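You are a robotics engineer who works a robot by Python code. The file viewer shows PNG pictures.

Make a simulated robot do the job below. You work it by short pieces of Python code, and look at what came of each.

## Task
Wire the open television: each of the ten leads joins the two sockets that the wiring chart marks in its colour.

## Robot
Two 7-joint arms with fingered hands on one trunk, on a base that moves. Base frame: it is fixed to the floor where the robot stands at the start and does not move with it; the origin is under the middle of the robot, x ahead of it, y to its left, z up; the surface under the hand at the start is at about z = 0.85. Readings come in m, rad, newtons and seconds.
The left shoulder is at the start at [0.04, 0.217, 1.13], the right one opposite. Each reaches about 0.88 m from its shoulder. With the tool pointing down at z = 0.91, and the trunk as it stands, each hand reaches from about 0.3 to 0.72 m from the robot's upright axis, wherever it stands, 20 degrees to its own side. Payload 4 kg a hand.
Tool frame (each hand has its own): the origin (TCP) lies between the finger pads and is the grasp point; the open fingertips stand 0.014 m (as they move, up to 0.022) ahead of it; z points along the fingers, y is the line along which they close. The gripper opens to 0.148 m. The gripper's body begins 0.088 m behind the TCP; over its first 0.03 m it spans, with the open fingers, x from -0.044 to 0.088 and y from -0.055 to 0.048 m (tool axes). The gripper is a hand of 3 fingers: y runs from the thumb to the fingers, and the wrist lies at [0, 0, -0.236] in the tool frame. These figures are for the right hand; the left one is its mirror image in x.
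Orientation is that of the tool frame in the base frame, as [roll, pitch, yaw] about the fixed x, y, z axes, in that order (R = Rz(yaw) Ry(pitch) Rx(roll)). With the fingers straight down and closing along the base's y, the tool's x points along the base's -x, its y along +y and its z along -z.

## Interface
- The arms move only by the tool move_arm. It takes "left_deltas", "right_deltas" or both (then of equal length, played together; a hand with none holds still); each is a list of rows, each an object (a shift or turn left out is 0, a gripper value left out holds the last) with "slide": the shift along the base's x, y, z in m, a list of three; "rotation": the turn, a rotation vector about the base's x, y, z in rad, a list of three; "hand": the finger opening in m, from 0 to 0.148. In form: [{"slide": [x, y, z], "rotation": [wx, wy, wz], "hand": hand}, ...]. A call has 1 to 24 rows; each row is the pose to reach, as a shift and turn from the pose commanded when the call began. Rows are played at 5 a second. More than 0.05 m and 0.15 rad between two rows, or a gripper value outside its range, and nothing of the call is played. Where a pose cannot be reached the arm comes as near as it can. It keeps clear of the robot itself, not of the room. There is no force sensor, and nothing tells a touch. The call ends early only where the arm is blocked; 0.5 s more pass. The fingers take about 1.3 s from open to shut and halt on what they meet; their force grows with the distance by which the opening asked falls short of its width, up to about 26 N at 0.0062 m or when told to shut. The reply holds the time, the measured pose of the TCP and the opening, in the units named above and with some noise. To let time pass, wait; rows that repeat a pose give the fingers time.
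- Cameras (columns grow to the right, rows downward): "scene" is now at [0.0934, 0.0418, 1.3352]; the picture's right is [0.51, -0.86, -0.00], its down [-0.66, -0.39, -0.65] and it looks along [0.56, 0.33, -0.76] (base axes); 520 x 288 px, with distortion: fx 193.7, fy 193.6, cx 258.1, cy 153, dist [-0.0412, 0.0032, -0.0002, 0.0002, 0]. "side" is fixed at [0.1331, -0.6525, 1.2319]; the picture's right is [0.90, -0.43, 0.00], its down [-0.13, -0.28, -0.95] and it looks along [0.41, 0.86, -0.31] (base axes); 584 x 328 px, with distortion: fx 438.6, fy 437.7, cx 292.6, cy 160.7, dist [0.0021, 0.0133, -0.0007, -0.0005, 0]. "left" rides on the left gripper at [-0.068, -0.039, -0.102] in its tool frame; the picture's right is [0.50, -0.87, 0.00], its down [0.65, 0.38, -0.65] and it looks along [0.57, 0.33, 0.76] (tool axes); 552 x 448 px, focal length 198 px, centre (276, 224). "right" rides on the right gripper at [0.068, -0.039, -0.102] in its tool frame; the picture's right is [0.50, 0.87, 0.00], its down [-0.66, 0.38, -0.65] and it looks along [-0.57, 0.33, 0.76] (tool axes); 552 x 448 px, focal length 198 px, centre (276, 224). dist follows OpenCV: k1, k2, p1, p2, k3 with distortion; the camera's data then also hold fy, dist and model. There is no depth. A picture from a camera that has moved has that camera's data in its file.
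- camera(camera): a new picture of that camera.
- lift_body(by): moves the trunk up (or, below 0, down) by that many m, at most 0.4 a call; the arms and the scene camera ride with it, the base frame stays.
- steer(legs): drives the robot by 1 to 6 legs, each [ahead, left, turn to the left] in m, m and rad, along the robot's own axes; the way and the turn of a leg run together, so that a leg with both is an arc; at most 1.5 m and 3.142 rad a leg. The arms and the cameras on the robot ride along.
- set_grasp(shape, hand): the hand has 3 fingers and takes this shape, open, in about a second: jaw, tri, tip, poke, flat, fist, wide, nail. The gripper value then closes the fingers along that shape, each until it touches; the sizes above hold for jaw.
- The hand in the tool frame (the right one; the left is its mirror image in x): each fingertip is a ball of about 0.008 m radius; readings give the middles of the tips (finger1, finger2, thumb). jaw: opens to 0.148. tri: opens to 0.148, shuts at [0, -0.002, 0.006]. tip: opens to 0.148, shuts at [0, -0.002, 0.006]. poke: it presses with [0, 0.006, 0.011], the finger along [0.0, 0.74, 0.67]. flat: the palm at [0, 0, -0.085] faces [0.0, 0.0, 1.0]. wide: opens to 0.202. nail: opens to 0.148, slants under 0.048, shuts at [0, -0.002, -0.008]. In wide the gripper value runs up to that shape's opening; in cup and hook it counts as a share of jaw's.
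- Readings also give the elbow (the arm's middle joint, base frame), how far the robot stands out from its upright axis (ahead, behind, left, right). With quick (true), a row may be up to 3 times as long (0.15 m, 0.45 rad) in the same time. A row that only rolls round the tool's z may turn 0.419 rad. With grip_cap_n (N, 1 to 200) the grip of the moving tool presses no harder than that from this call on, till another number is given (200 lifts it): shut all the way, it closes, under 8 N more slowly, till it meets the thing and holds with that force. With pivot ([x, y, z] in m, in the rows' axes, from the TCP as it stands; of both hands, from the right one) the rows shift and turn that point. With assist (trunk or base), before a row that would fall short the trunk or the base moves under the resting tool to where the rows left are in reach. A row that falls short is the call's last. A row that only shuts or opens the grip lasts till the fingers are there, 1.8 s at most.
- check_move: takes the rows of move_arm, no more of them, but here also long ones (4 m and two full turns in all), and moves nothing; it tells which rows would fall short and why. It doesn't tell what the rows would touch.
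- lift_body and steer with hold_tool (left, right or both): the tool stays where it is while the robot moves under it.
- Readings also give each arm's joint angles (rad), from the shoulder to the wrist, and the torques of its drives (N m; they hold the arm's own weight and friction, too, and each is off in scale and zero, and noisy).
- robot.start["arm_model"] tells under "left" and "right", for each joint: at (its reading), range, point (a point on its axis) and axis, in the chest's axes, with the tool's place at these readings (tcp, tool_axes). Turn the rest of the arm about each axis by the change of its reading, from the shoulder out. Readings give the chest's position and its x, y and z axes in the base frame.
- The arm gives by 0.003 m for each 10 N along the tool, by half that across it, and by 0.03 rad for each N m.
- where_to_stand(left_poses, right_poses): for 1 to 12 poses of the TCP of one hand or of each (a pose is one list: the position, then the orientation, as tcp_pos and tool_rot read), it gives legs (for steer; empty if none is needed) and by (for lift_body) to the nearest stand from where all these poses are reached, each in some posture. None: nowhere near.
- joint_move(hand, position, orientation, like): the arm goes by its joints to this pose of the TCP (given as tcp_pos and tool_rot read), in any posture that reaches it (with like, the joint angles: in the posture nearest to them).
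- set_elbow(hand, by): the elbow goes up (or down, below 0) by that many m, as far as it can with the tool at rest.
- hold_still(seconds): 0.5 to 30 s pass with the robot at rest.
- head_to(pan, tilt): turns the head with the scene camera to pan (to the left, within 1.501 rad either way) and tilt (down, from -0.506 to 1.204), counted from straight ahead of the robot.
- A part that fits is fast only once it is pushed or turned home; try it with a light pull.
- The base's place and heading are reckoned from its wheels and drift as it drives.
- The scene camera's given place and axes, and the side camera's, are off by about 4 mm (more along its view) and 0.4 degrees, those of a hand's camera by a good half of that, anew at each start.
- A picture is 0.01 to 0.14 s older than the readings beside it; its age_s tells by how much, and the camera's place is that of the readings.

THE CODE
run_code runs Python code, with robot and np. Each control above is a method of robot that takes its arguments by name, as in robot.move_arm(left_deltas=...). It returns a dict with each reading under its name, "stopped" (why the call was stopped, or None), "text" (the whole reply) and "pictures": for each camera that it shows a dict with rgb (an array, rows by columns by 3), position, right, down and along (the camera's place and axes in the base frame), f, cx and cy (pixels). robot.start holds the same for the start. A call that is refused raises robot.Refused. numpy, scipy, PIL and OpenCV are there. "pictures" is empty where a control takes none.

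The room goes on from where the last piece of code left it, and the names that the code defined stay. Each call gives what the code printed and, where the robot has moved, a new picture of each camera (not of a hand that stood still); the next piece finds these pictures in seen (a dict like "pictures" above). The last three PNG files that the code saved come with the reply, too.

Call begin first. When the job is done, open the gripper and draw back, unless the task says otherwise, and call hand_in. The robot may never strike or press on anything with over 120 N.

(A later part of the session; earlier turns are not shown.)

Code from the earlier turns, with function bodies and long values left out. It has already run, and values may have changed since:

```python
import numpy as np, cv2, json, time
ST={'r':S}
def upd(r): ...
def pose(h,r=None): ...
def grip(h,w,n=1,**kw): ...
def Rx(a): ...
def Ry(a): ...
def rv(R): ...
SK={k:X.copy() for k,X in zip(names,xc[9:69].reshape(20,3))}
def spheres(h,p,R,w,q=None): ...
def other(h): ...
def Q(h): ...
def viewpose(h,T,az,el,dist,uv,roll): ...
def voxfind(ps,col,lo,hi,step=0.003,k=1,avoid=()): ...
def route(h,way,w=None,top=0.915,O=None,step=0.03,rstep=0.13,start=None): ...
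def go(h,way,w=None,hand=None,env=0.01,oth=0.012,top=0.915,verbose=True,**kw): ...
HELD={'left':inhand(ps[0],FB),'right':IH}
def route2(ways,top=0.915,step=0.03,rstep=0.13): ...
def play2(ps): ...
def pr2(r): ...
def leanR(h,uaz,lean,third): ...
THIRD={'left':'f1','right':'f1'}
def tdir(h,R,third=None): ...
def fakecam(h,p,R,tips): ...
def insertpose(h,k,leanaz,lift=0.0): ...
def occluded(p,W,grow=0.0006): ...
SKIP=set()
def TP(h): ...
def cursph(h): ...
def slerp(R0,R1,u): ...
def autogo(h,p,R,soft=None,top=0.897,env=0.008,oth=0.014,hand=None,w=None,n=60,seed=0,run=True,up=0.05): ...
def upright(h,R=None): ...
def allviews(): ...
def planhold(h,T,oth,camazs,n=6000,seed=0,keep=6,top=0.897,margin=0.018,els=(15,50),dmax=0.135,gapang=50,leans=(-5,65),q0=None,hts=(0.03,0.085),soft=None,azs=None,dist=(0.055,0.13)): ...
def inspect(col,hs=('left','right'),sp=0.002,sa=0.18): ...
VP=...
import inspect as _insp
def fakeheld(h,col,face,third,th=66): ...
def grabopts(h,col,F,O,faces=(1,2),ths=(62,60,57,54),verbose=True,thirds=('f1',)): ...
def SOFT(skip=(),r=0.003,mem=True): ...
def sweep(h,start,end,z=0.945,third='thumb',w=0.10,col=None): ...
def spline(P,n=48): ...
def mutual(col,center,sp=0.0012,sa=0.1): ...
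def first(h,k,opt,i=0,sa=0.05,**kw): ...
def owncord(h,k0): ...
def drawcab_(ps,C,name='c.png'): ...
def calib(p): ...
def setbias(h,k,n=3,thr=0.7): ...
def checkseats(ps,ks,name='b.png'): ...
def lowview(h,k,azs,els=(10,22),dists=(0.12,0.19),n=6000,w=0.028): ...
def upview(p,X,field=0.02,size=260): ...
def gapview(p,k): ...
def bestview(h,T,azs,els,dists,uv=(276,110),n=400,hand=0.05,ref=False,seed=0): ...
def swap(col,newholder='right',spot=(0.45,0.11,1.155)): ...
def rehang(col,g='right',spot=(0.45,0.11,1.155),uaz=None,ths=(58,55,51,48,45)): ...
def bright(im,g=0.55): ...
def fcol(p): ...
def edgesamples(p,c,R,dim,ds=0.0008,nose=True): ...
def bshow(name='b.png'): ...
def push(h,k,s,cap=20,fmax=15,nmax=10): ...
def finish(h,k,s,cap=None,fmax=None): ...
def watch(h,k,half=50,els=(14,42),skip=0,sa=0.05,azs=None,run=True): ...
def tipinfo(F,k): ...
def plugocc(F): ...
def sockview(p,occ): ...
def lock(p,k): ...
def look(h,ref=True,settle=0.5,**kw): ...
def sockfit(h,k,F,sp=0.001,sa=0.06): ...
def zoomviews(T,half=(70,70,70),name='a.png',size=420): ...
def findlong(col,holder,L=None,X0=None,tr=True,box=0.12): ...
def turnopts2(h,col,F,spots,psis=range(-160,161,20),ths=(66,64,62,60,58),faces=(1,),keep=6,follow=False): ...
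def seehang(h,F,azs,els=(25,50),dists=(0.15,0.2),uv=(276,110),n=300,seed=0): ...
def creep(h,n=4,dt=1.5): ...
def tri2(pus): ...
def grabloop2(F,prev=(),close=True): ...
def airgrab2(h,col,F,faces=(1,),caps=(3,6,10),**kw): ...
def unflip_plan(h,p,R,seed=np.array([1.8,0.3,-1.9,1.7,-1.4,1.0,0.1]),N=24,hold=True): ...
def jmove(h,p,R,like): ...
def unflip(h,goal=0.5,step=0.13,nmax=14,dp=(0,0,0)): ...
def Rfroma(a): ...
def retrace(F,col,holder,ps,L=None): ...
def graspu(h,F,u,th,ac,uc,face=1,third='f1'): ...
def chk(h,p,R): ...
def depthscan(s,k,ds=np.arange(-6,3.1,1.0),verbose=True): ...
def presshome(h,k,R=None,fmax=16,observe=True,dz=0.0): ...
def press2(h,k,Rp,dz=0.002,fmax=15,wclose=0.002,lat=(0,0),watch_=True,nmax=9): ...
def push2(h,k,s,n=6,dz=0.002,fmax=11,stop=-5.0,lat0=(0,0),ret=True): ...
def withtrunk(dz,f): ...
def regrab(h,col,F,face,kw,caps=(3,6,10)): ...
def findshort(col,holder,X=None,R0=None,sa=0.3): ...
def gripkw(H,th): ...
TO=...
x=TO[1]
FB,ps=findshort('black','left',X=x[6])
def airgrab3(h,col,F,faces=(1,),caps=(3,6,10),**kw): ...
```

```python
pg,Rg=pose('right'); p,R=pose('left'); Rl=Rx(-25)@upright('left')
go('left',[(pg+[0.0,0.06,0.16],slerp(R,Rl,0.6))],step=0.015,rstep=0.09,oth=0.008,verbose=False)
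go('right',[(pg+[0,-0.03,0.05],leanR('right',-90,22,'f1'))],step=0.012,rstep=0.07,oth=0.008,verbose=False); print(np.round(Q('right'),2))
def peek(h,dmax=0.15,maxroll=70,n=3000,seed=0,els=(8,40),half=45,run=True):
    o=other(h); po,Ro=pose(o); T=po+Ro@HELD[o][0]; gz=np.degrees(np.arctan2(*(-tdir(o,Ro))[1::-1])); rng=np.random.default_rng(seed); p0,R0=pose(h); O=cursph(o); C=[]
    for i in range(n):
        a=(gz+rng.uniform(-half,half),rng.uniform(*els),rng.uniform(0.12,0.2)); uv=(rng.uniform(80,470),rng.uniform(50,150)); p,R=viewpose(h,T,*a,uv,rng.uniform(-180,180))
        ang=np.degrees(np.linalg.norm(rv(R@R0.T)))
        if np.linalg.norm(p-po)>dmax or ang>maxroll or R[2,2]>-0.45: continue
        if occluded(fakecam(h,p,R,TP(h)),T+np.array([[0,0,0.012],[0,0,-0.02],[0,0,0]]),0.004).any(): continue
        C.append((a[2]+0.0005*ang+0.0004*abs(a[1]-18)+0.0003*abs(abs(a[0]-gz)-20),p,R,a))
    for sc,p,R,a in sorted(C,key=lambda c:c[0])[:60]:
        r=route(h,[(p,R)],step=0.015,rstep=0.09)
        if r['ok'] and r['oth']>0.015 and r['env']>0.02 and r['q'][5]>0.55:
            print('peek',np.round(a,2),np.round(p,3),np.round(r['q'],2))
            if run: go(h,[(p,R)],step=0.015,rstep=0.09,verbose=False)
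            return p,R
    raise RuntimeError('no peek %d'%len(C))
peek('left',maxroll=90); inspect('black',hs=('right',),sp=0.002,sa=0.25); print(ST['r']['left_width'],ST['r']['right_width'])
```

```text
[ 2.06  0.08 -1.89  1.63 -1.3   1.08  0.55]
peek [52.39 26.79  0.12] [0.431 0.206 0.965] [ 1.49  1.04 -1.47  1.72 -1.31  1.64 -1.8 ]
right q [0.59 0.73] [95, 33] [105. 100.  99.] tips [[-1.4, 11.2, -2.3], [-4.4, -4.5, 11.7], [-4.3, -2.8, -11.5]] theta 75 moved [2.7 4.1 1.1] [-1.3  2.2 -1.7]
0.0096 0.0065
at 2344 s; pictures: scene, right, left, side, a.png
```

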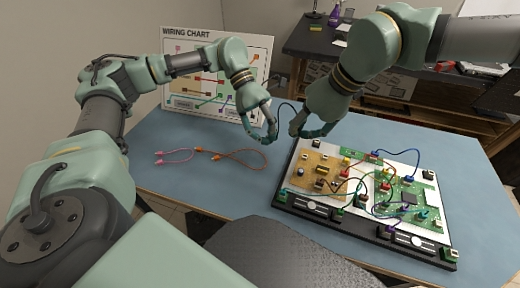

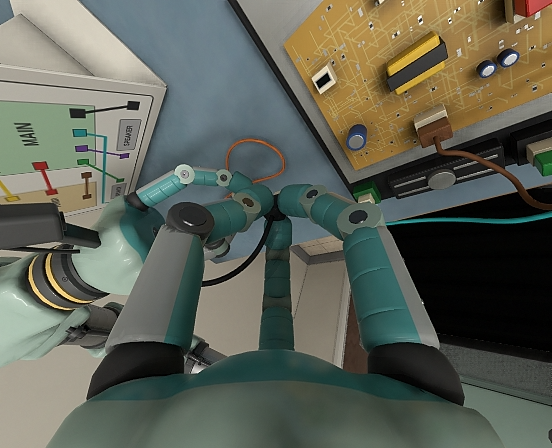

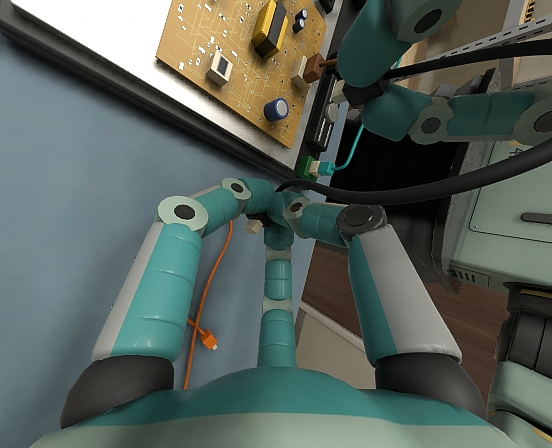

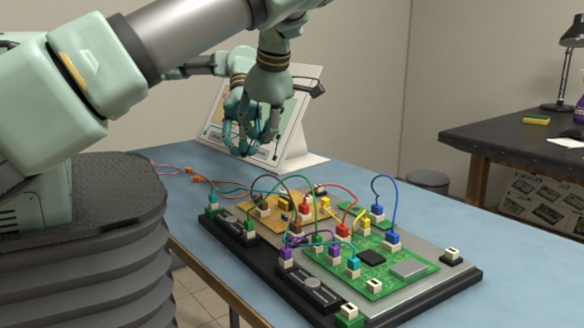

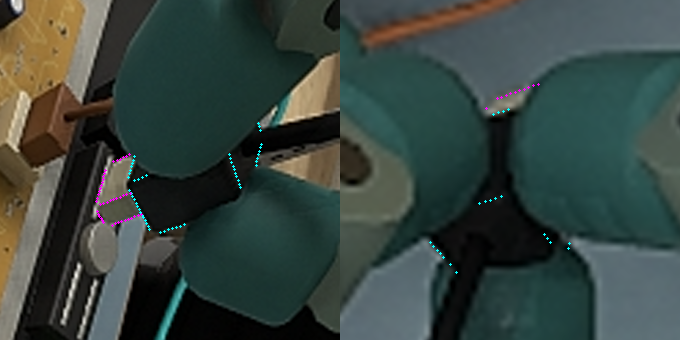

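```python
sp=np.array([0.44,0.11,1.175]); Rl=leanR('left',-90,-32,'thumb'); print(np.round(Rl[:,2],2),np.round(Rl@HELD['left'][1][:,0],2))
r=route2({'right':[(sp+[0,0,-0.08],leanR('right',-90,14,'f1')),(sp,leanR('right',-90,2,'f1'))],'left':[(sp+[0,0.125,-0.14],slerp(pose('left')[1],Rl,0.6)),(sp+[0.0,0.11,-0.12],Rl)]},step=0.012,rstep=0.08); pr2(r); assert r['ok'] and r['oth']>0.012 and r['dist']<0.175
play2(r['ps']); print(ST['r']['left_width'],ST['r']['right_width'])
grip('left',0.055); HELD['left']=None; THIRD['left']='f1'; p,R=pose('left'); go('left',[(p-R[:,2]*0.04+[0,0.02,0],R)],step=0.015,verbose=False)
autogo('left',sp+[-0.01,0.17,-0.13],VP['left'][1],soft=SOFT(),hand=0.05); upd(robot.hold_still(seconds=3))
FB,ps=findshort('black','right',sa=0.5); print(np.round(FB['R'],2))
```

```text
[ 0.   -0.53 -0.85] [-0.  1.  0.]
route2 True None {'left': np.float64(0.07), 'right': np.float64(0.095)} oth 0.047 dist 0.163 {'left': [1.76, 1.07, -1.42, 1.88, -1.54, 1.7, -1.22], 'right': [2.39, -0.14, -1.95, 1.12, -1.22, 1.87, -0.02]}
0.0096 0.0064
autogo left try 0 env 0.145 oth 0.104 [ 1.79  1.2  -1.46  1.89 -1.58  1.76 -0.24] 9
c [0.4518 0.1542 1.0235] a [-0.01   0.052 -0.999] Y [-0.016  0.999  0.052] q [0.8  0.76 0.4 ] sd [0.4 0.4 0.5 1.  1.  1.7] s [76. 76. 76. 76.]
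cord cost 0.53 [[0.0, -0.0, 8.0], [-1.0, 1.0, 16.0], [-3.0, 6.0, 26.0], [-5.0, 12.0, 39.0], [-7.0, 20.0, 52.0], [-8.0, 27.0, 66.0], [-8.0, 33.0, 79.0], [-5.0, 37.0, 91.0]]
Y az 91
[[-0.01 -0.02  1.  ]
 [ 0.05  1.    0.02]
 [-1.    0.05 -0.01]]
at 2358 s; pictures: scene, right, left, side, a.png
```

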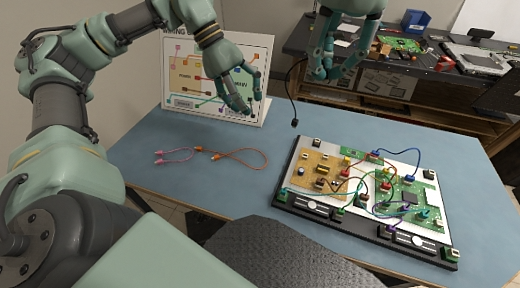

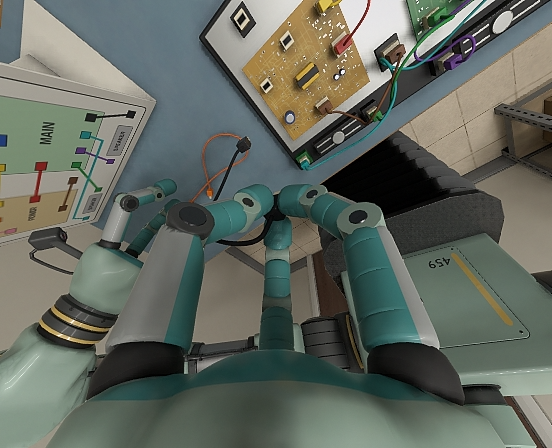

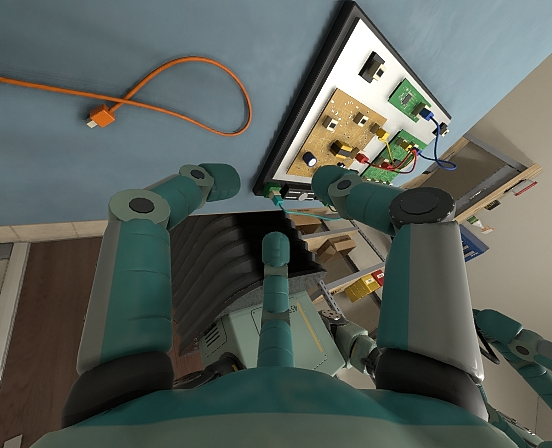

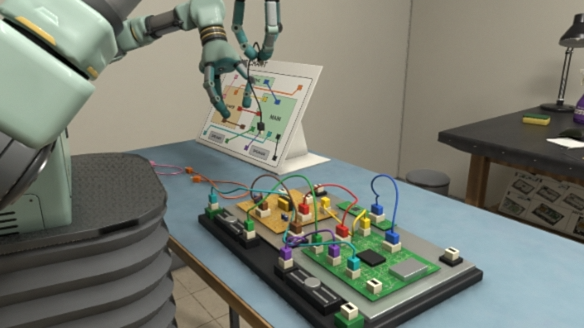

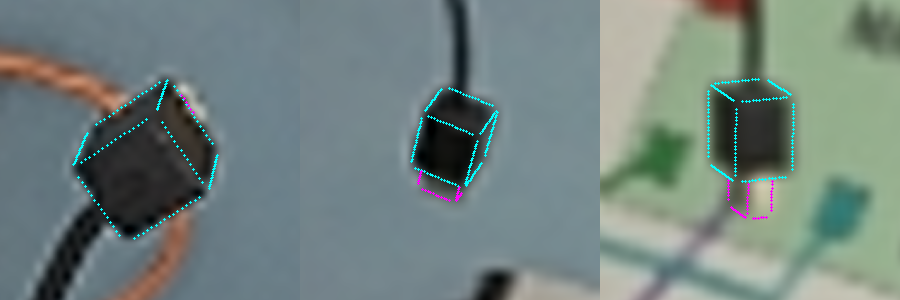

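```python
for th in (58,52,46): op=grabopts('left','black',FB,cursph('right'),faces=(1,),ths=(th,))
exec(_insp.getsource(turnopts2).replace("qq[6]+np.radians(psi)","qq[6]+np.radians(psi)*(1 if o=='left' else -1)").replace("def turnopts2","def turnopts3"))
TO=turnopts3('left','black',FB,[(0.44,0.13,1.0),(0.42,0.10,1.02)],psis=range(-165,166,15),ths=(60,58,56,53),follow=True,keep=8)
```

```text
opt face 1 91 f1 cord in the way -0.024
  opt face 1 91 f1 cord in the way -0.010
  opt face 1 91 f1 cord in the way -0.005
at 2358 s; pictures: none, as the robot has not moved
```

```python
go('left',[(np.array([0.44,0.33,1.06]),VP['left'][1])],verbose=False)
go('right',[(np.array([0.42,0.02,1.21]),leanR('right',-90,-10,'f1')),(np.array([0.41,0.0,1.22]),leanR('right',-90,-32,'f1'))],step=0.012,rstep=0.07); upd(robot.hold_still(seconds=1.5))
go('right',[(np.array([0.42,0.04,1.20]),leanR('right',-90,-5,'f1')),(np.array([0.43,0.10,1.16]),leanR('right',-90,10,'f1'))],step=0.008,rstep=0.05); upd(robot.hold_still(seconds=2))
FB,ps=findshort('black','right',sa=0.5)
for th in (58,54,50): op=grabopts('left','black',FB,cursph('right'),faces=(1,),ths=(th,))
```

```text
route right ok True env 0.252 oth 0.196 lim 0.10 [ 2.64 -0.3  -2.31  1.12 -1.48  2.43 -0.62] 15
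route right ok True env 0.232 oth 0.200 lim 0.44 [ 2.26  0.04 -1.72  1.35 -1.37  1.75  0.21] 20
c [0.442  0.1406 1.0111] a [-0.022  0.041 -0.999] Y [ 0.027 -0.999 -0.042] q [0.87 0.59 0.6 ] sd [0.4 0.5 0.5 1.2 0.9 1.5] s [76. 76. 76. 76.]
cord cost 0.52 [[0.0, -0.0, 8.0], [0.0, 0.0, 15.0], [0.0, 2.0, 24.0], [0.0, 6.0, 34.0], [-1.0, 10.0, 44.0], [-2.0, 15.0, 55.0], [-4.0, 20.0, 66.0], [-8.0, 26.0, 77.0]]
Y az -88
  opt face 1 92 f1 cord in the way -0.016
  opt face 1 92 f1 cord in the way -0.008
  opt face 1 92 f1 cord in the way -0.005
at 2371 s; pictures: scene, right, left, side, a.png
```

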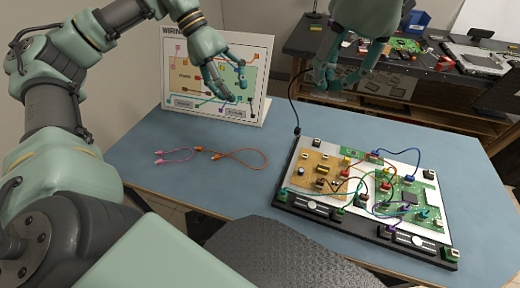

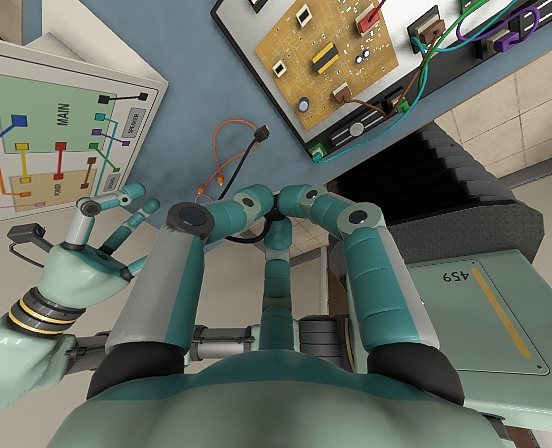

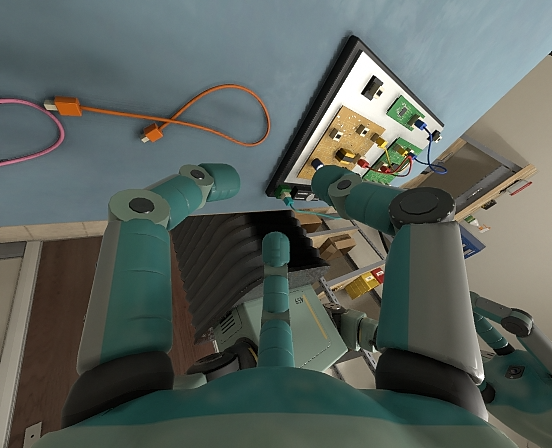

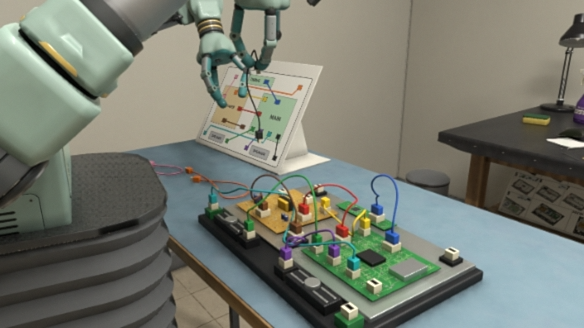

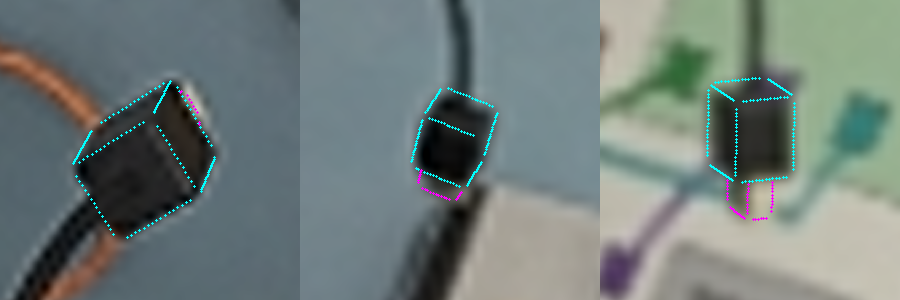

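```python
go('right',[(np.array([0.40,0.12,1.16]),Rx(8)@leanR('right',-170,0,'f1'))],step=0.008,rstep=0.12); upd(robot.hold_still(seconds=2))
FB,ps=findshort('black','right',sa=0.5)
for th in (58,54,50): op=grabopts('left','black',FB,cursph('right'),faces=(1,2),ths=(th,))
```

```text
route right ok True env 0.232 oth 0.168 lim 0.37 [ 2.35 -0.03 -1.79  1.38 -1.23  1.68  1.66] 12
c [0.4414 0.118  1.0018] a [ 0.025 -0.154 -0.988] Y [ 0.982 -0.182  0.053] q [0.57 0.45 0.48] sd [0.4 0.5 0.6 1.2 1.3 1.7] s [65. 65. 65. 65.]
cord cost 0.61 [[-0.0, 1.0, 8.0], [0.0, 2.0, 15.0], [2.0, 3.0, 25.0], [5.0, 3.0, 36.0], [8.0, 3.0, 48.0], [11.0, 3.0, 60.0], [13.0, 2.0, 72.0], [14.0, 1.0, 83.0]]
Y az -10
  opt face 1 -10 f1 cord in the way -0.004
  opt face 1 170 f1 th 58 cord 0.018 oth 0.008 env 0.078 soft 0.080 lim 0.03
  opt face 2 79 f1 th 58 cord 0.013 oth 0.047 env 0.079 soft 0.103 lim 0.60
  opt face 1 -10 f1 cord in the way -0.006
  opt face 1 170 f1 no ik
  opt face 2 79 f1 th 54 cord 0.014 oth 0.057 env 0.077 soft 0.104 lim 0.61
  opt face 1 -10 f1 th 50 cord 0.002 oth 0.015 env 0.081 soft 0.098 lim 0.54
  opt face 1 170 f1 no ik
  opt face 2 79 f1 th 50 cord 0.014 oth 0.065 env 0.074 soft 0.105 lim 0.63
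at 2377 s; pictures: scene, right, side, a.png
```

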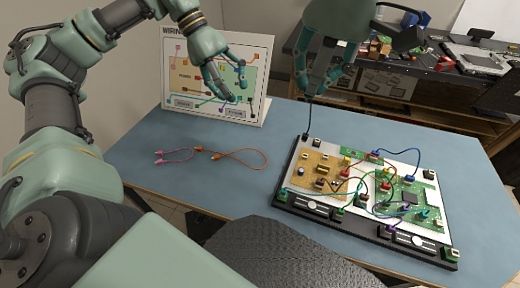

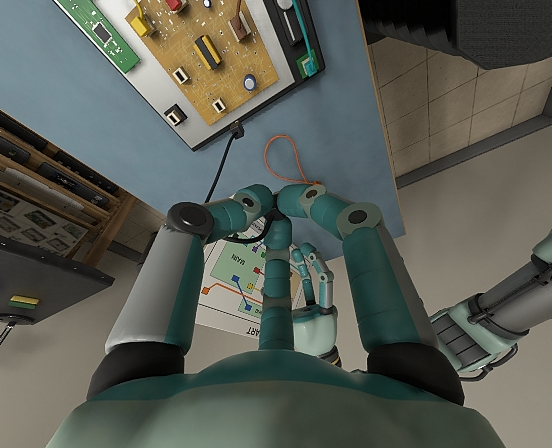

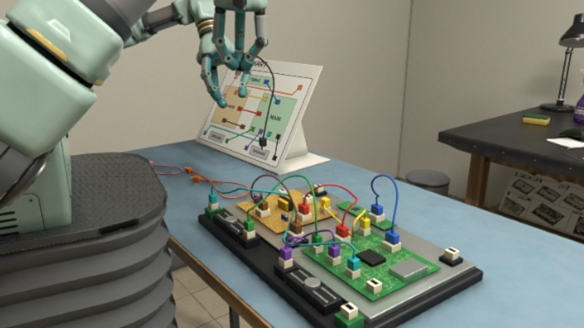

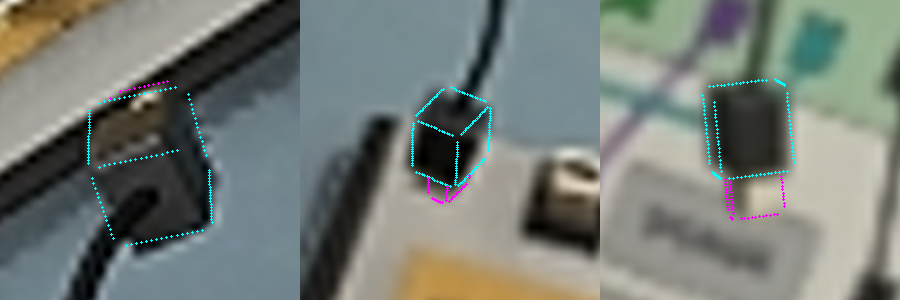

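```python
Rh=Rx(18)@leanR('right',62,0,'f1')
way=[(np.array([0.42,0.12,1.16]),Rx(10)@leanR('right',-90,0,'f1')),(np.array([0.44,0.14,1.16]),Rx(14)@leanR('right',-10,0,'f1')),(np.array([0.45,0.17,1.16]),Rh)]
go('right',way,step=0.008,rstep=0.12); upd(robot.hold_still(seconds=2))
FB,ps=findshort('black','right',sa=0.5)
for th in (58,55,52): op=grabopts('left','black',FB,cursph('right'),faces=(1,),ths=(th,))
```

```text
route right ok True env 0.231 oth 0.128 lim 0.32 [ 2.13 -0.08 -1.57  1.16 -1.48  1.73 -2.42] 35
c [0.363  0.138  0.9257] a [-0.59  -0.137 -0.795] Y [ 0.137 -0.988  0.069] q [0.45 0.38] sd [0.6 0.7 1.1 3.6 1.8 3. ] s [8. 7. 8. 8.]
cord cost 0.69 [[5.0, 1.0, 6.0], [9.0, 1.0, 13.0], [16.0, -1.0, 21.0], [23.0, -4.0, 31.0], [31.0, -7.0, 42.0], [38.0, -9.0, 54.0], [44.0, -11.0, 65.0], [48.0, -10.0, 76.0]]
Y az -82
  opt face 1 98 f1 th 58 cord 0.020 oth 0.072 env 0.014 soft 0.030 lim 0.63
  opt face 1 98 f1 th 55 cord 0.021 oth 0.085 env 0.014 soft 0.031 lim 0.62
  opt face 1 98 f1 th 52 cord 0.022 oth 0.097 env 0.014 soft 0.032 lim 0.60
at 2388 s; pictures: scene, right, side, a.png
```

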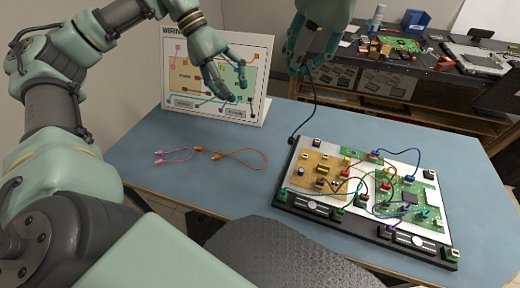

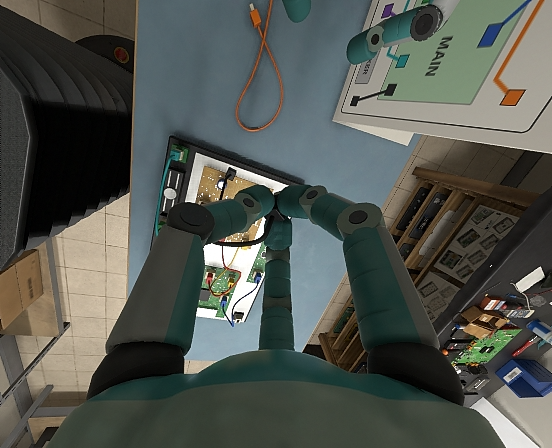

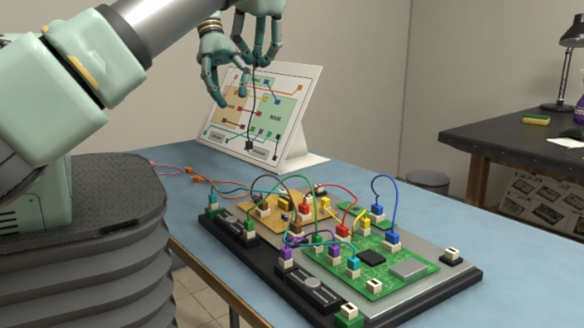

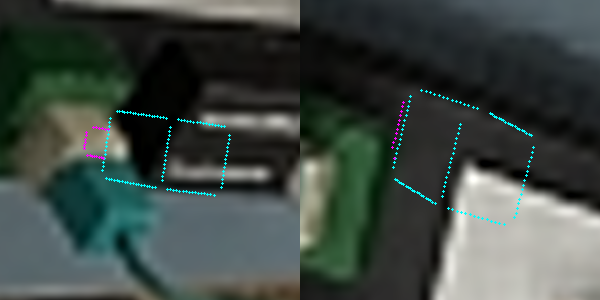

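```python
X=tri2([(ps[2],(291,140)),(ps[3],(249,145)),(ps[1],(231,173))]); print(X)
Ft=dict(c=X,R=Ry(90),cab=spline([pose('right')[0],pose('right')[0]+[-0.02,-0.04,0.02],X+[-0.01,-0.03,0.1],X]))
vA=seehang2('left',Ft,(30,100),els=(25,50),dists=(0.14,0.2),n=600)
FB,ps=findshort('black','right',X=X,sa=0.4)
for th in (58,55,52): op=grabopts('left','black',FB,cursph('right'),faces=(1,),ths=(th,))
```

```text
[0.4235 0.1461 0.9896]
autogo left try 0 env 0.096 oth 0.024 [ 1.59  1.29 -1.42  2.32 -1.4   1.06 -0.19] 7
[85.28 40.16  0.14]
c [0.4228 0.1453 0.9898] a [-0.026  0.02  -0.999] Y [-0.022  1.     0.021] q [0.75 0.75] sd [0.4 0.5 0.7 0.7 0.3 0.5] s [154. 155. 156. 154.]
cord cost 0.49 [[0.0, -0.0, 8.0], [0.0, -1.0, 15.0], [-1.0, -1.0, 22.0], [-1.0, -3.0, 30.0], [-2.0, -5.0, 38.0], [-3.0, -8.0, 46.0], [-3.0, -12.0, 54.0], [-3.0, -17.0, 62.0]]
Y az 91
  opt face 1 91 f1 th 58 cord 0.014 oth 0.019 env 0.076 soft 0.093 lim 0.45
  opt face 1 91 f1 th 55 cord 0.014 oth 0.027 env 0.075 soft 0.094 lim 0.45
  opt face 1 91 f1 th 52 cord 0.014 oth 0.033 env 0.074 soft 0.095 lim 0.46
at 2391 s; pictures: scene, left, side, a.png
```

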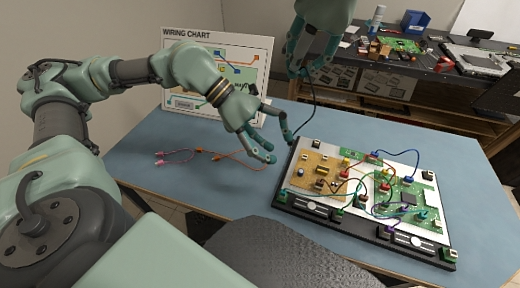

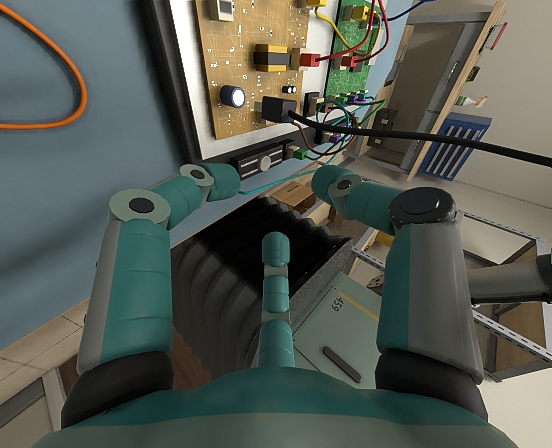

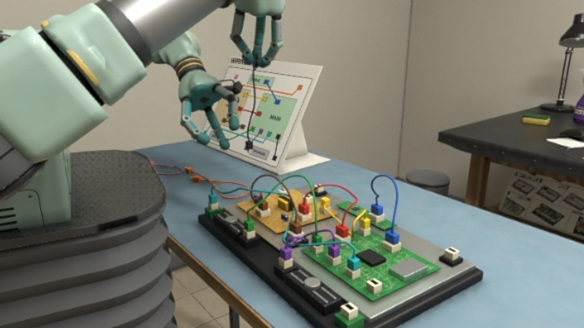

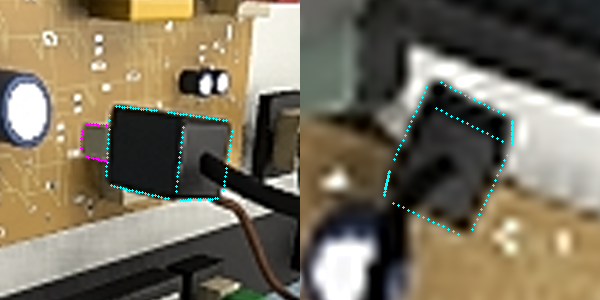

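```python
p,R=pose('left'); go('left',[(p+[0.02,0.07,0.02],R)],verbose=False)
d=np.array([0.06,-0.005,-0.02]); p,R=pose('right'); go('right',[(p+d,R)],step=0.006); upd(robot.hold_still(seconds=2))
Ft=dict(FB,c=FB['c']+d,cab=FB['cab']+d); vA=seehang2('left',Ft,(40,80),els=(25,50),dists=(0.14,0.2),n=600)
FB,ps=findshort('black','right',X=Ft['c'],R0=FB['R'],sa=0.2)
FGL=airgrab3('left','black',FB,ths=(58,)); creep('left',2); print(np.round(Q('left'),2),ST['r']['right_width'])
```

```text
route right ok True env 0.212 oth 0.075 lim 0.25 [ 2.07 -0.15 -1.65  0.9  -1.5   1.79 -2.64] 11
autogo left try 0 env 0.071 oth 0.024 [ 1.43  1.16 -1.38  2.   -1.22  1.14 -0.6 ] 3
[78.02 34.23  0.14]
c [0.485  0.1375 0.9698] a [-0.008  0.03  -1.   ] Y [-0.027  0.999  0.03 ] q [0.8  0.97] sd [0.4 0.5 0.6 0.8 0.4 0.6] s [161. 161. 161. 161.]
cord cost 0.54 [[0.0, -0.0, 8.0], [-0.0, -1.0, 15.0], [-1.0, -1.0, 22.0], [-2.0, -2.0, 30.0], [-4.0, -4.0, 39.0], [-7.0, -7.0, 48.0], [-10.0, -10.0, 57.0], [-15.0, -14.0, 66.0]]
Y az 92
  opt face 1 92 f1 th 58 cord 0.014 oth 0.018 env 0.053 soft 0.109 lim 0.68
chosen face 1 92 f1 {'th': 58, 'ac': -0.0048, 'uc': -0.002623412196218718}
autogo left try 0 env 0.072 oth 0.024 [ 1.77  0.97 -1.64  1.79 -1.51  1.48 -0.16] 5
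   ref 2 q [0.81] lat 0.8 rot 3 1view depth 2.2 moved [-0.6  0.5  0.2] err [ 0.5 -8.6 -3.5] [ 0.5 -0.8 -3.1]
   ref 2 q [0.75] lat 0.4 rot 1 1view depth 0.7 moved [0.3 0.8 0.8] err [-0.4  0.6  1.7] [-0.7 -0.3  0.3]
   ref 2 q [0.78] lat 0.1 rot 1 1view depth 1.7 moved [0.3 0.4 0.2] err [ 0.6 -0.4  0.4] [-0.2  0.8 -0.3]
   cap 3 w 0.0088 r [ 8.8 13.2 14.2] z [5.  6.5 6.3]
   cap 6 w 0.0085 r [ 8.9 12.7 14.2] z [5.4 5.7 6.3]
   cap 10 w 0.0088 r [ 7.2 12.7 13.6] z [5.  5.7 6.6]
   f2-thumb 22.4
   w 0.0081 r [ 7.2 11.7 14.2]
   w 0.0083 r [ 7.2 11.7 13.1]
[ 1.72  0.86 -1.61  1.83 -1.55  1.4  -0.04] 0.0063
at 2421 s; pictures: scene, right, left, side, a.png
```

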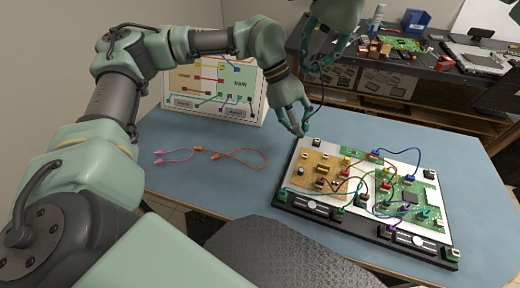

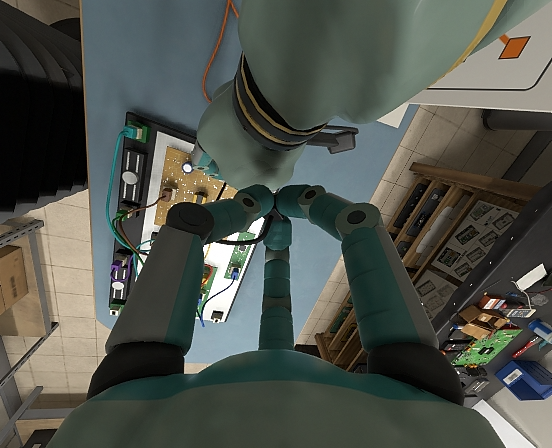

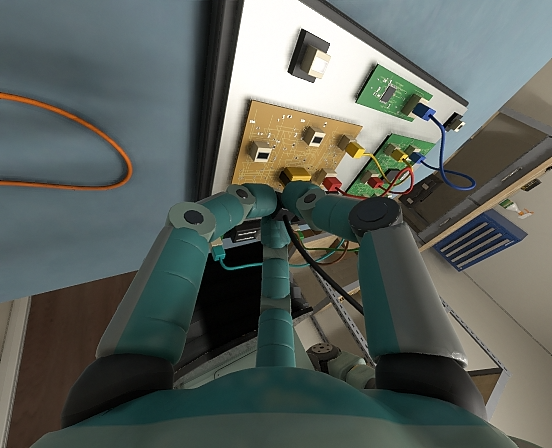

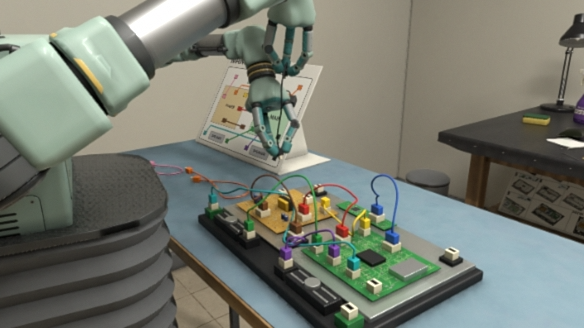

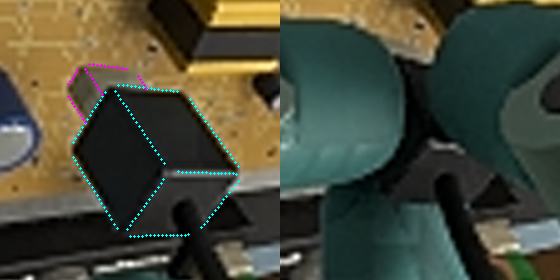

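```python
pg=pose('left')[0]
way=[(pg+[0.03,0.0,0.16],Rx(16)@leanR('right',10,0,'f1')),(pg+[0.025,-0.025,0.152],Rx(14)@leanR('right',-40,0,'f1')),(pg+[0.0,-0.045,0.145],leanR('right',-90,14,'f1'))]
go('right',way,step=0.008,rstep=0.1,oth=0.008); print(ST['r']['left_width'],ST['r']['right_width'])
go('right',[(pg+[0,-0.08,0.10],leanR('right',-90,20,'f1')),(pg+[-0.005,-0.105,0.05],leanR('right',-90,24,'f1'))],step=0.012,rstep=0.08,oth=0.008)
r=route2({h:[(pose(h)[0]+np.array([-0.04,0.04,0.08 if h=='left' else 0.04]),pose(h)[1])] for h in('left','right')},step=0.015); play2(r['ps'])
mutual('black',(0.44,0.13,1.05),sp=0.002,sa=0.15)
```

```text
route right ok True env 0.192 oth 0.021 lim 0.45 [ 2.11  0.05 -1.69  1.27 -1.46  1.71  0.15] 28
0.0 0.0063
route right ok True env 0.096 oth 0.039 lim 0.76 [ 1.89  0.36 -1.66  1.69 -1.54  1.37  0.38] 10
131 mutual candidates
route2 True None {'left': np.float64(0.135), 'right': np.float64(0.132)} oth 0.039 dist 0.103 {'left': [1.95, 0.97, -1.58, 2.17, -1.79, 1.51, 0.62], 'right': [1.97, 0.13, -1.67, 1.46, -1.43, 1.64, -0.26]}
0.0 0.0062
left q [0.13 0.5 ] [105, 34] [-35. -40. -33.] tips [[7.8, 12.4, 9.2], [7.0, 10.0, 0.1], [4.0, 2.5, 10.4]] theta 66 moved [ 5.8 -4.8 -4.4] [-36.1  16.7   5.2]
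right q [0.56 0.89] [88, 19] [30. 29. 29.] tips [[-4.0, 11.8, -2.3], [-2.9, -2.0, 12.3], [-5.3, -2.9, -10.3]] theta 81 moved [-1.  -1.4  0.1] [ 6.4 -9.8 -9.1]
at 2439 s; pictures: scene, right, left, side, a.png
```

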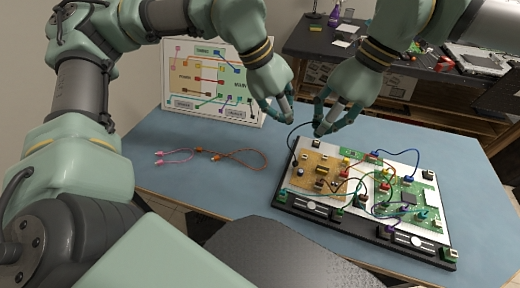

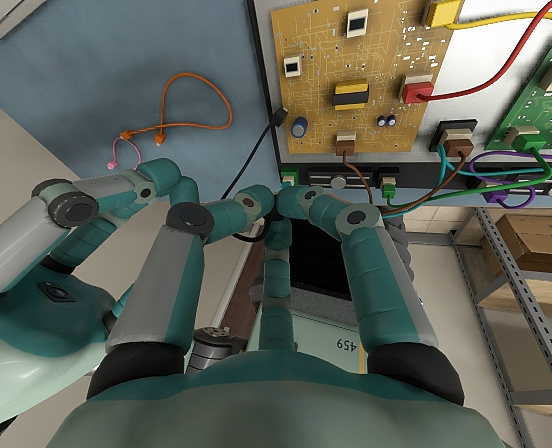

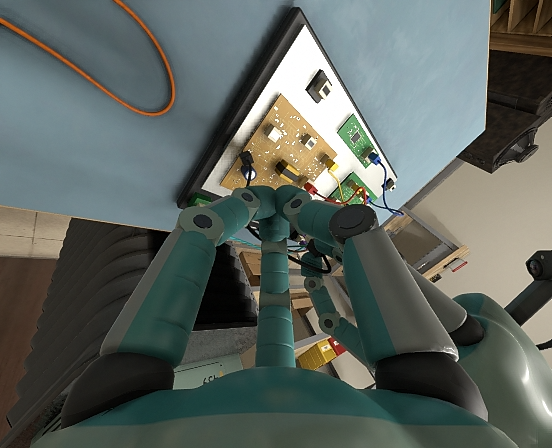

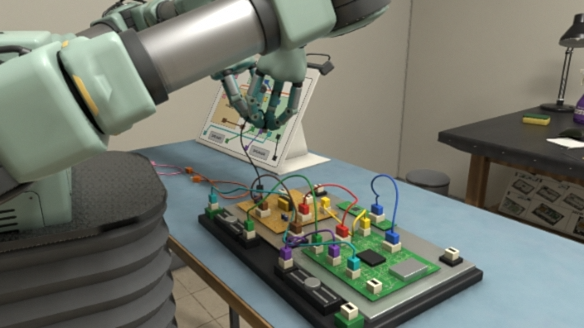

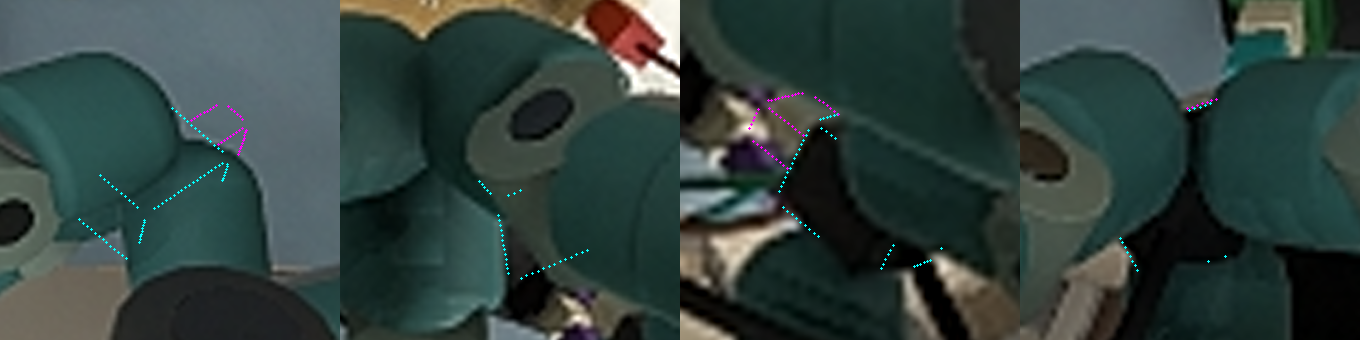

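```python
HELD['left']=None; p,R=pose('left')
go('left',[(p+[0,0.05,0.02],R),(np.array([0.44,0.33,1.07]),VP['left'][1])],hand=0.05,step=0.015,verbose=False)
go('right',[(np.array([0.44,0.10,1.16]),leanR('right',-90,10,'f1'))],step=0.012,verbose=False); print(ST['r']['right_width'],np.round(np.hypot(*TP('right')[:,:2].T)*1000,1))
def gapaz(h,R): g=-tdir(h,R); return np.degrees(np.arctan2(g[1],g[0]))
wrap=lambda a:(a+180)%360-180
HELD['left']=fakeheld('left','black',1,'f1',74)[0]; HELD['right']=fakeheld('right','black',1,'f1',77)[0]
def twistopts(h,k,la,azs,half=65,**kw):
    o=other(h); pI,RI,yd=insertpose(h,k,la); SKIP.add(k); r=route(h,[(pI+[0,0,0.05],RI),(pI,RI)],0.009,top=0.89,O=np.array([[9,9,9,0.]])); SKIP.discard(k)
    SI=[spheres(h,pI+[0,0,z],RI,0.009,r['q']) for z in (0.008,0,0.03)]; gz=gapaz(h,RI); print(k,h,r['ok'],np.round(r['q'],2),'gap',round(gz))
    V=planhold(o,SK[k],SI,(gz-half,gz+half),soft=SOFT(),azs=azs,**kw)
    for c in V:
        al=c[4]['az'] if h=='left' else c[4]['az']-180; g1,g2=(gapaz('right',c[2]),gz) if h=='left' else (gz,gapaz('left',c[2]))
        print('   ',round(c[0],3),c[1],np.round(c[3],2),c[4],'twist %.0f'%wrap(g1-(2*al-g2+30)))
    return pI,RI,V
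OB=twistopts('left','blackB',99,(-70,20),els=(12,42),dmax=0.14,dist=(0.05,0.13),hts=(0.025,0.11),gapang=90,leans=(-5,65),keep=6,q0=np.array([1.6,0.9,-2,1.8,-1.5,1.0,0]))
OA=twistopts('right','blackA',-81,(150,220),els=(15,42),dmax=0.14,dist=(0.05,0.13),hts=(0.025,0.11),gapang=90,leans=(-5,65),keep=6,q0=np.array([1.5,0,-1.7,1.6,-2.2,1.5,1.2]))
```

```text
0.0058 [ 8.2 12.8 10.6]
blackB left True [ 1.7  -0.31 -1.7   1.37 -1.88  1.37  0.94] gap -81
    0.132 [ 0.4394 -0.3821  0.924 ] [ 2.04  0.87 -2.3   1.58 -1.74  1.9  -2.2 ] {'camaz': -17, 'el': 42, 'dist': 0.16, 'az': -68, 'uaz': 10, 'lean': 21, 'roll': 9, 'uv': [116.0, 46.0], 'pen': 0.0} twist -155
    0.146 [ 0.4503 -0.3883  0.9435] [ 2.06  0.78 -2.35  1.47 -1.75  2.01 -2.19] {'camaz': -17, 'el': 39, 'dist': 0.183, 'az': -64, 'uaz': 16, 'lean': 25, 'roll': 22, 'uv': [109.0, 53.0], 'pen': 0.0} twist -171
    0.146 [ 0.4335 -0.3679  0.9213] [ 1.98  0.87 -2.25  1.51 -1.67  1.95 -2.16] {'camaz': -16, 'el': 38, 'dist': 0.164, 'az': -68, 'uaz': -7, 'lean': 25, 'roll': 0, 'uv': [155.0, 89.0], 'pen': 0.0} twist -161
    0.147 [ 0.4352 -0.3754  0.9229] [ 2.01  0.85 -2.29  1.52 -1.69  1.96 -1.99] {'camaz': -19, 'el': 34, 'dist': 0.17, 'az': -69, 'uaz': 2, 'lean': 25, 'roll': 17, 'uv': [129.0, 104.0], 'pen': 0.0} twist -170
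    0.147 [ 0.4419 -0.3821  0.9245] [ 2.03  0.93 -2.25  1.56 -1.7   1.87 -2.08] {'camaz': -22, 'el': 40, 'dist': 0.176, 'az': -67, 'uaz': -7, 'lean': 19, 'roll': 1, 'uv': [124.0, 85.0], 'pen': 0.0} twist -165
    0.148 [ 0.4507 -0.386   0.9303] [ 1.96  0.72 -2.36  1.28 -1.7   2.14 -2.28] {'camaz': -18, 'el': 29, 'dist': 0.185, 'az': -64, 'uaz': 4, 'lean': 32, 'roll': 17, 'uv': [120.0, 81.0], 'pen': 0.0} twist -178
blackA right True [ 1.87  0.95 -1.96  1.9  -1.7   1.46 -0.24] gap 99
    0.124 [ 0.3325 -0.2351  0.922 ] [ 1.52 -0.13 -1.54  1.89 -2.35  1.45  1.5 ] {'camaz': 126, 'el': 33, 'dist': 0.166, 'az': 176, 'uaz': 102, 'lean': 29, 'roll': -10, 'uv': [442.0, 47.0], 'pen': 0.0} twist 10
    0.129 [ 0.3301 -0.243   0.9385] [ 1.49 -0.12 -1.47  1.87 -2.31  1.46  1.59] {'camaz': 129, 'el': 34, 'dist': 0.172, 'az': 180, 'uaz': 95, 'lean': 31, 'roll': -24, 'uv': [450.0, 43.0], 'pen': 0.0} twist 12
    0.129 [ 0.3362 -0.208   0.9266] [ 1.52 -0.05 -1.51  1.87 -2.15  1.43  1.21] {'camaz': 115, 'el': 35, 'dist': 0.17, 'az': 164, 'uaz': 87, 'lean': 27, 'roll': -14, 'uv': [445.0, 54.0], 'pen': 0.0} twist 24
    0.132 [ 0.3382 -0.2056  0.9262] [ 1.53 -0.05 -1.5   1.84 -2.12  1.45  1.2 ] {'camaz': 113, 'el': 35, 'dist': 0.171, 'az': 162, 'uaz': 85, 'lean': 25, 'roll': -19, 'uv': [448.0, 69.0], 'pen': 0.0} twist 30
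    0.132 [ 0.3279 -0.2369  0.9253] [ 1.62 -0.25 -1.56  1.76 -2.23  1.6   1.44] {'camaz': 133, 'el': 41, 'dist': 0.174, 'az': 177, 'uaz': 111, 'lean': 18, 'roll': -2, 'uv': [446.0, 53.0], 'pen': 0.0} twist 8
    0.132 [ 0.3358 -0.2373  0.9282] [ 1.53 -0.12 -1.58  1.99 -2.52  1.45  1.63] {'camaz': 128, 'el': 33, 'dist': 0.172, 'az': 177, 'uaz': 111, 'lean': 35, 'roll': 0, 'uv': [401.0, 41.0], 'pen': 0.0} twist 7
at 2448 s; pictures: scene, right, left, side
```

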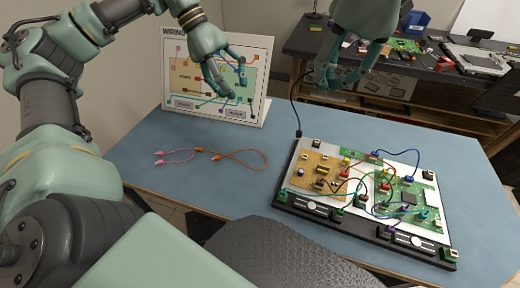

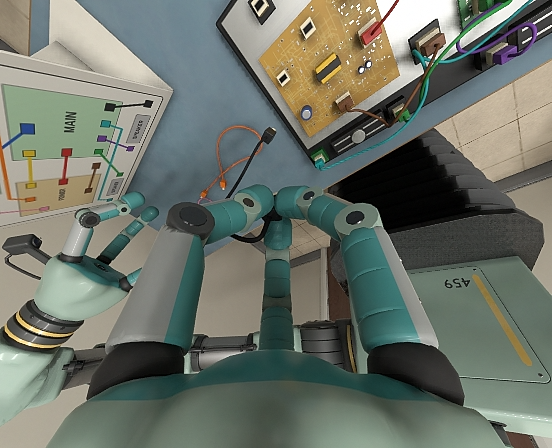

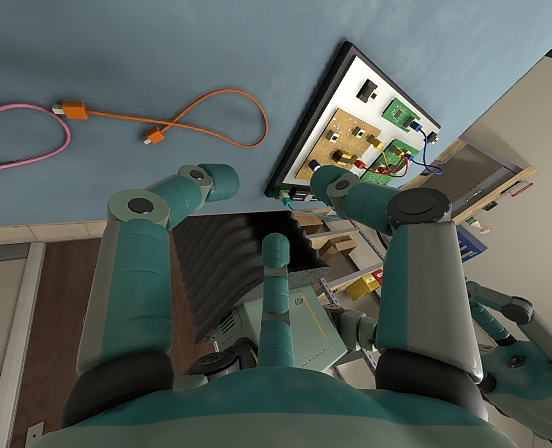

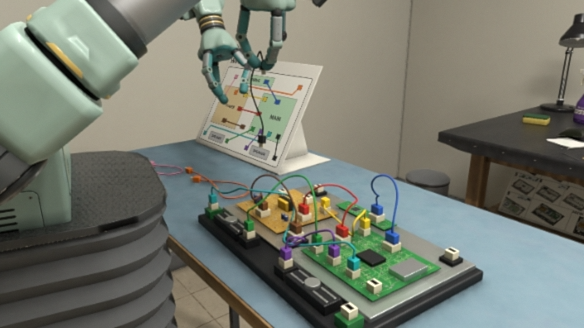

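```python
way=[(np.array([0.46,0.13,1.16]),Rx(14)@leanR('right',-10,0,'f1')),(np.array([0.49,0.155,1.14]),Rx(18)@leanR('right',50,0,'f1'))]
go('right',way,step=0.008,rstep=0.1); upd(robot.hold_still(seconds=2)); print(ST['r']['right_width'])
X=pose('right')[0]+[-0.03,-0.02,-0.17]
Ft=dict(c=X,R=Ry(90),cab=spline([pose('right')[0],pose('right')[0]+[-0.025,-0.035,0.02],X+[-0.012,-0.03,0.1],X]))
vA=seehang2('left',Ft,(40,85),els=(25,50),dists=(0.16,0.2),n=600)
ps=allviews(); X=voxfind([ps[0],ps[1],ps[3]],'black',X-0.025,X+0.025)[0][0]; print(X)
FB,ps=findshort('black','right',X=X,sa=0.3)
for th in (59,): op=grabopts('left','black',FB,cursph('right'),faces=(1,),ths=(th,))
```

```text
route right ok True env 0.211 oth 0.139 lim 0.33 [ 2.07 -0.07 -1.6   1.08 -1.51  1.74 -2.31] 25
0.0054
autogo left try 0 env 0.097 oth 0.025 [ 1.71  1.09 -1.53  2.04 -1.34  1.3  -0.22] 6
[74.36 42.86  0.16]
[0.4604 0.138  0.9654]
c [0.4609 0.1373 0.9649] a [ 0.138  0.038 -0.99 ] Y [-0.054  0.998  0.031] q [0.76 0.61 0.43] sd [0.4 0.5 0.4 0.6 0.4 0.6] s [128. 128. 128. 128.]
cord cost 0.48 [[-1.0, -0.0, 8.0], [-2.0, -1.0, 14.0], [-3.0, -1.0, 19.0], [-4.0, -2.0, 25.0], [-4.0, -3.0, 31.0], [-5.0, -6.0, 38.0], [-5.0, -10.0, 46.0], [-6.0, -15.0, 56.0]]
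Y az 93
  opt face 1 93 f1 th 59 cord 0.013 oth 0.030 env 0.049 soft 0.094 lim 0.44
at 2461 s; pictures: scene, right, left, side, a.png
```

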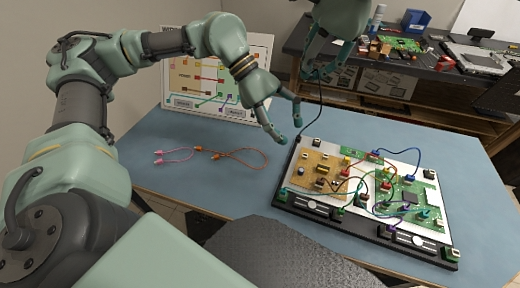

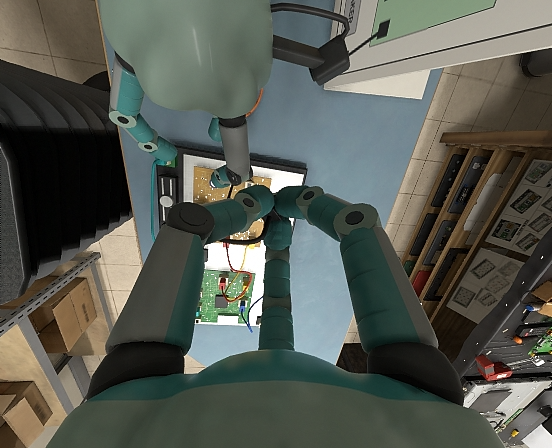

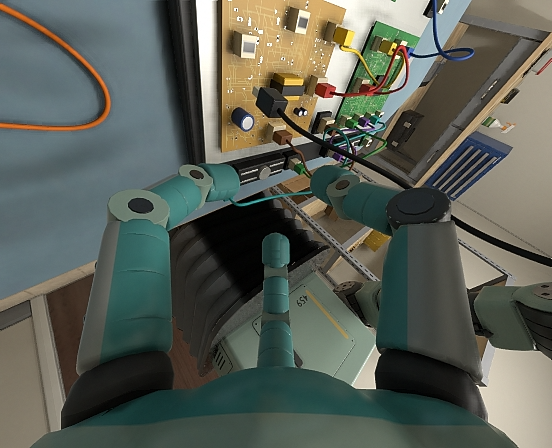

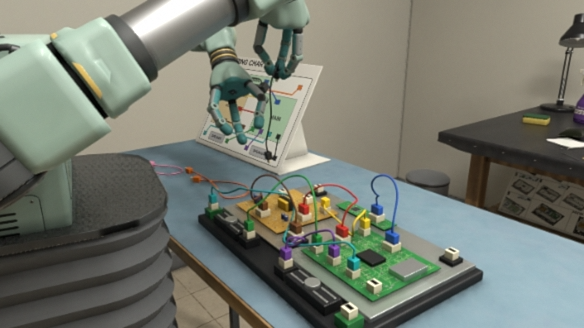

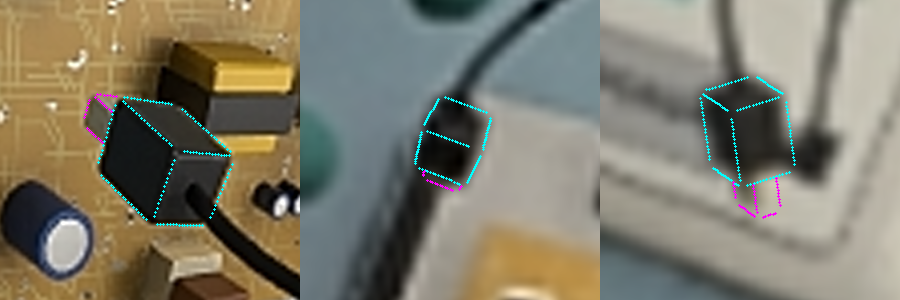

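```python
FGL=airgrab3('left','black',FB,ths=(59,)); creep('left',2); print(np.round(Q('left'),2),ST['r']['right_width'])
```

```text
opt face 1 93 f1 th 59 cord 0.013 oth 0.030 env 0.049 soft 0.094 lim 0.44
chosen face 1 93 f1 {'th': 59, 'ac': -0.0048, 'uc': -0.0032756507199752866}
autogo left try 0 env 0.088 oth 0.028 [ 1.81  1.08 -1.67  2.04 -1.62  1.32  0.04] 3
   ref 3 q [0.86] lat 0.5 rot 1 1view depth 3.3 moved [-0.6 -0.3 -0. ] err [-0.5 -9.9 -1.8] [ 0.8 -1.  -0. ]
   ref 3 q [0.84] lat 0.1 rot 0 1view depth 2.6 moved [-0.1 -0.1 -0. ] err [0.2 0.2 0.7] [ 0.1 -0.   0.3]
   cap 3 w 0.0079 r [11.1 10.9  9.7] z [4.6 5.6 5.1]
   cap 6 w 0.0069 r [ 9.1 10.1  9.5] z [4.2 5.9 4.9]
   cap 10 w 0.0072 r [8.4 9.7 9.5] z [2.7 5.6 4.9]
   f2-thumb 16.9
   w 0.0059 r [ 8.9 10.4  9.5]
   w 0.0064 r [ 7.9 10.4  9.5]
[ 1.79  0.94 -1.7   2.1  -1.72  1.21  0.29] 0.0058
at 2476 s; pictures: scene, left, side, a.png
```

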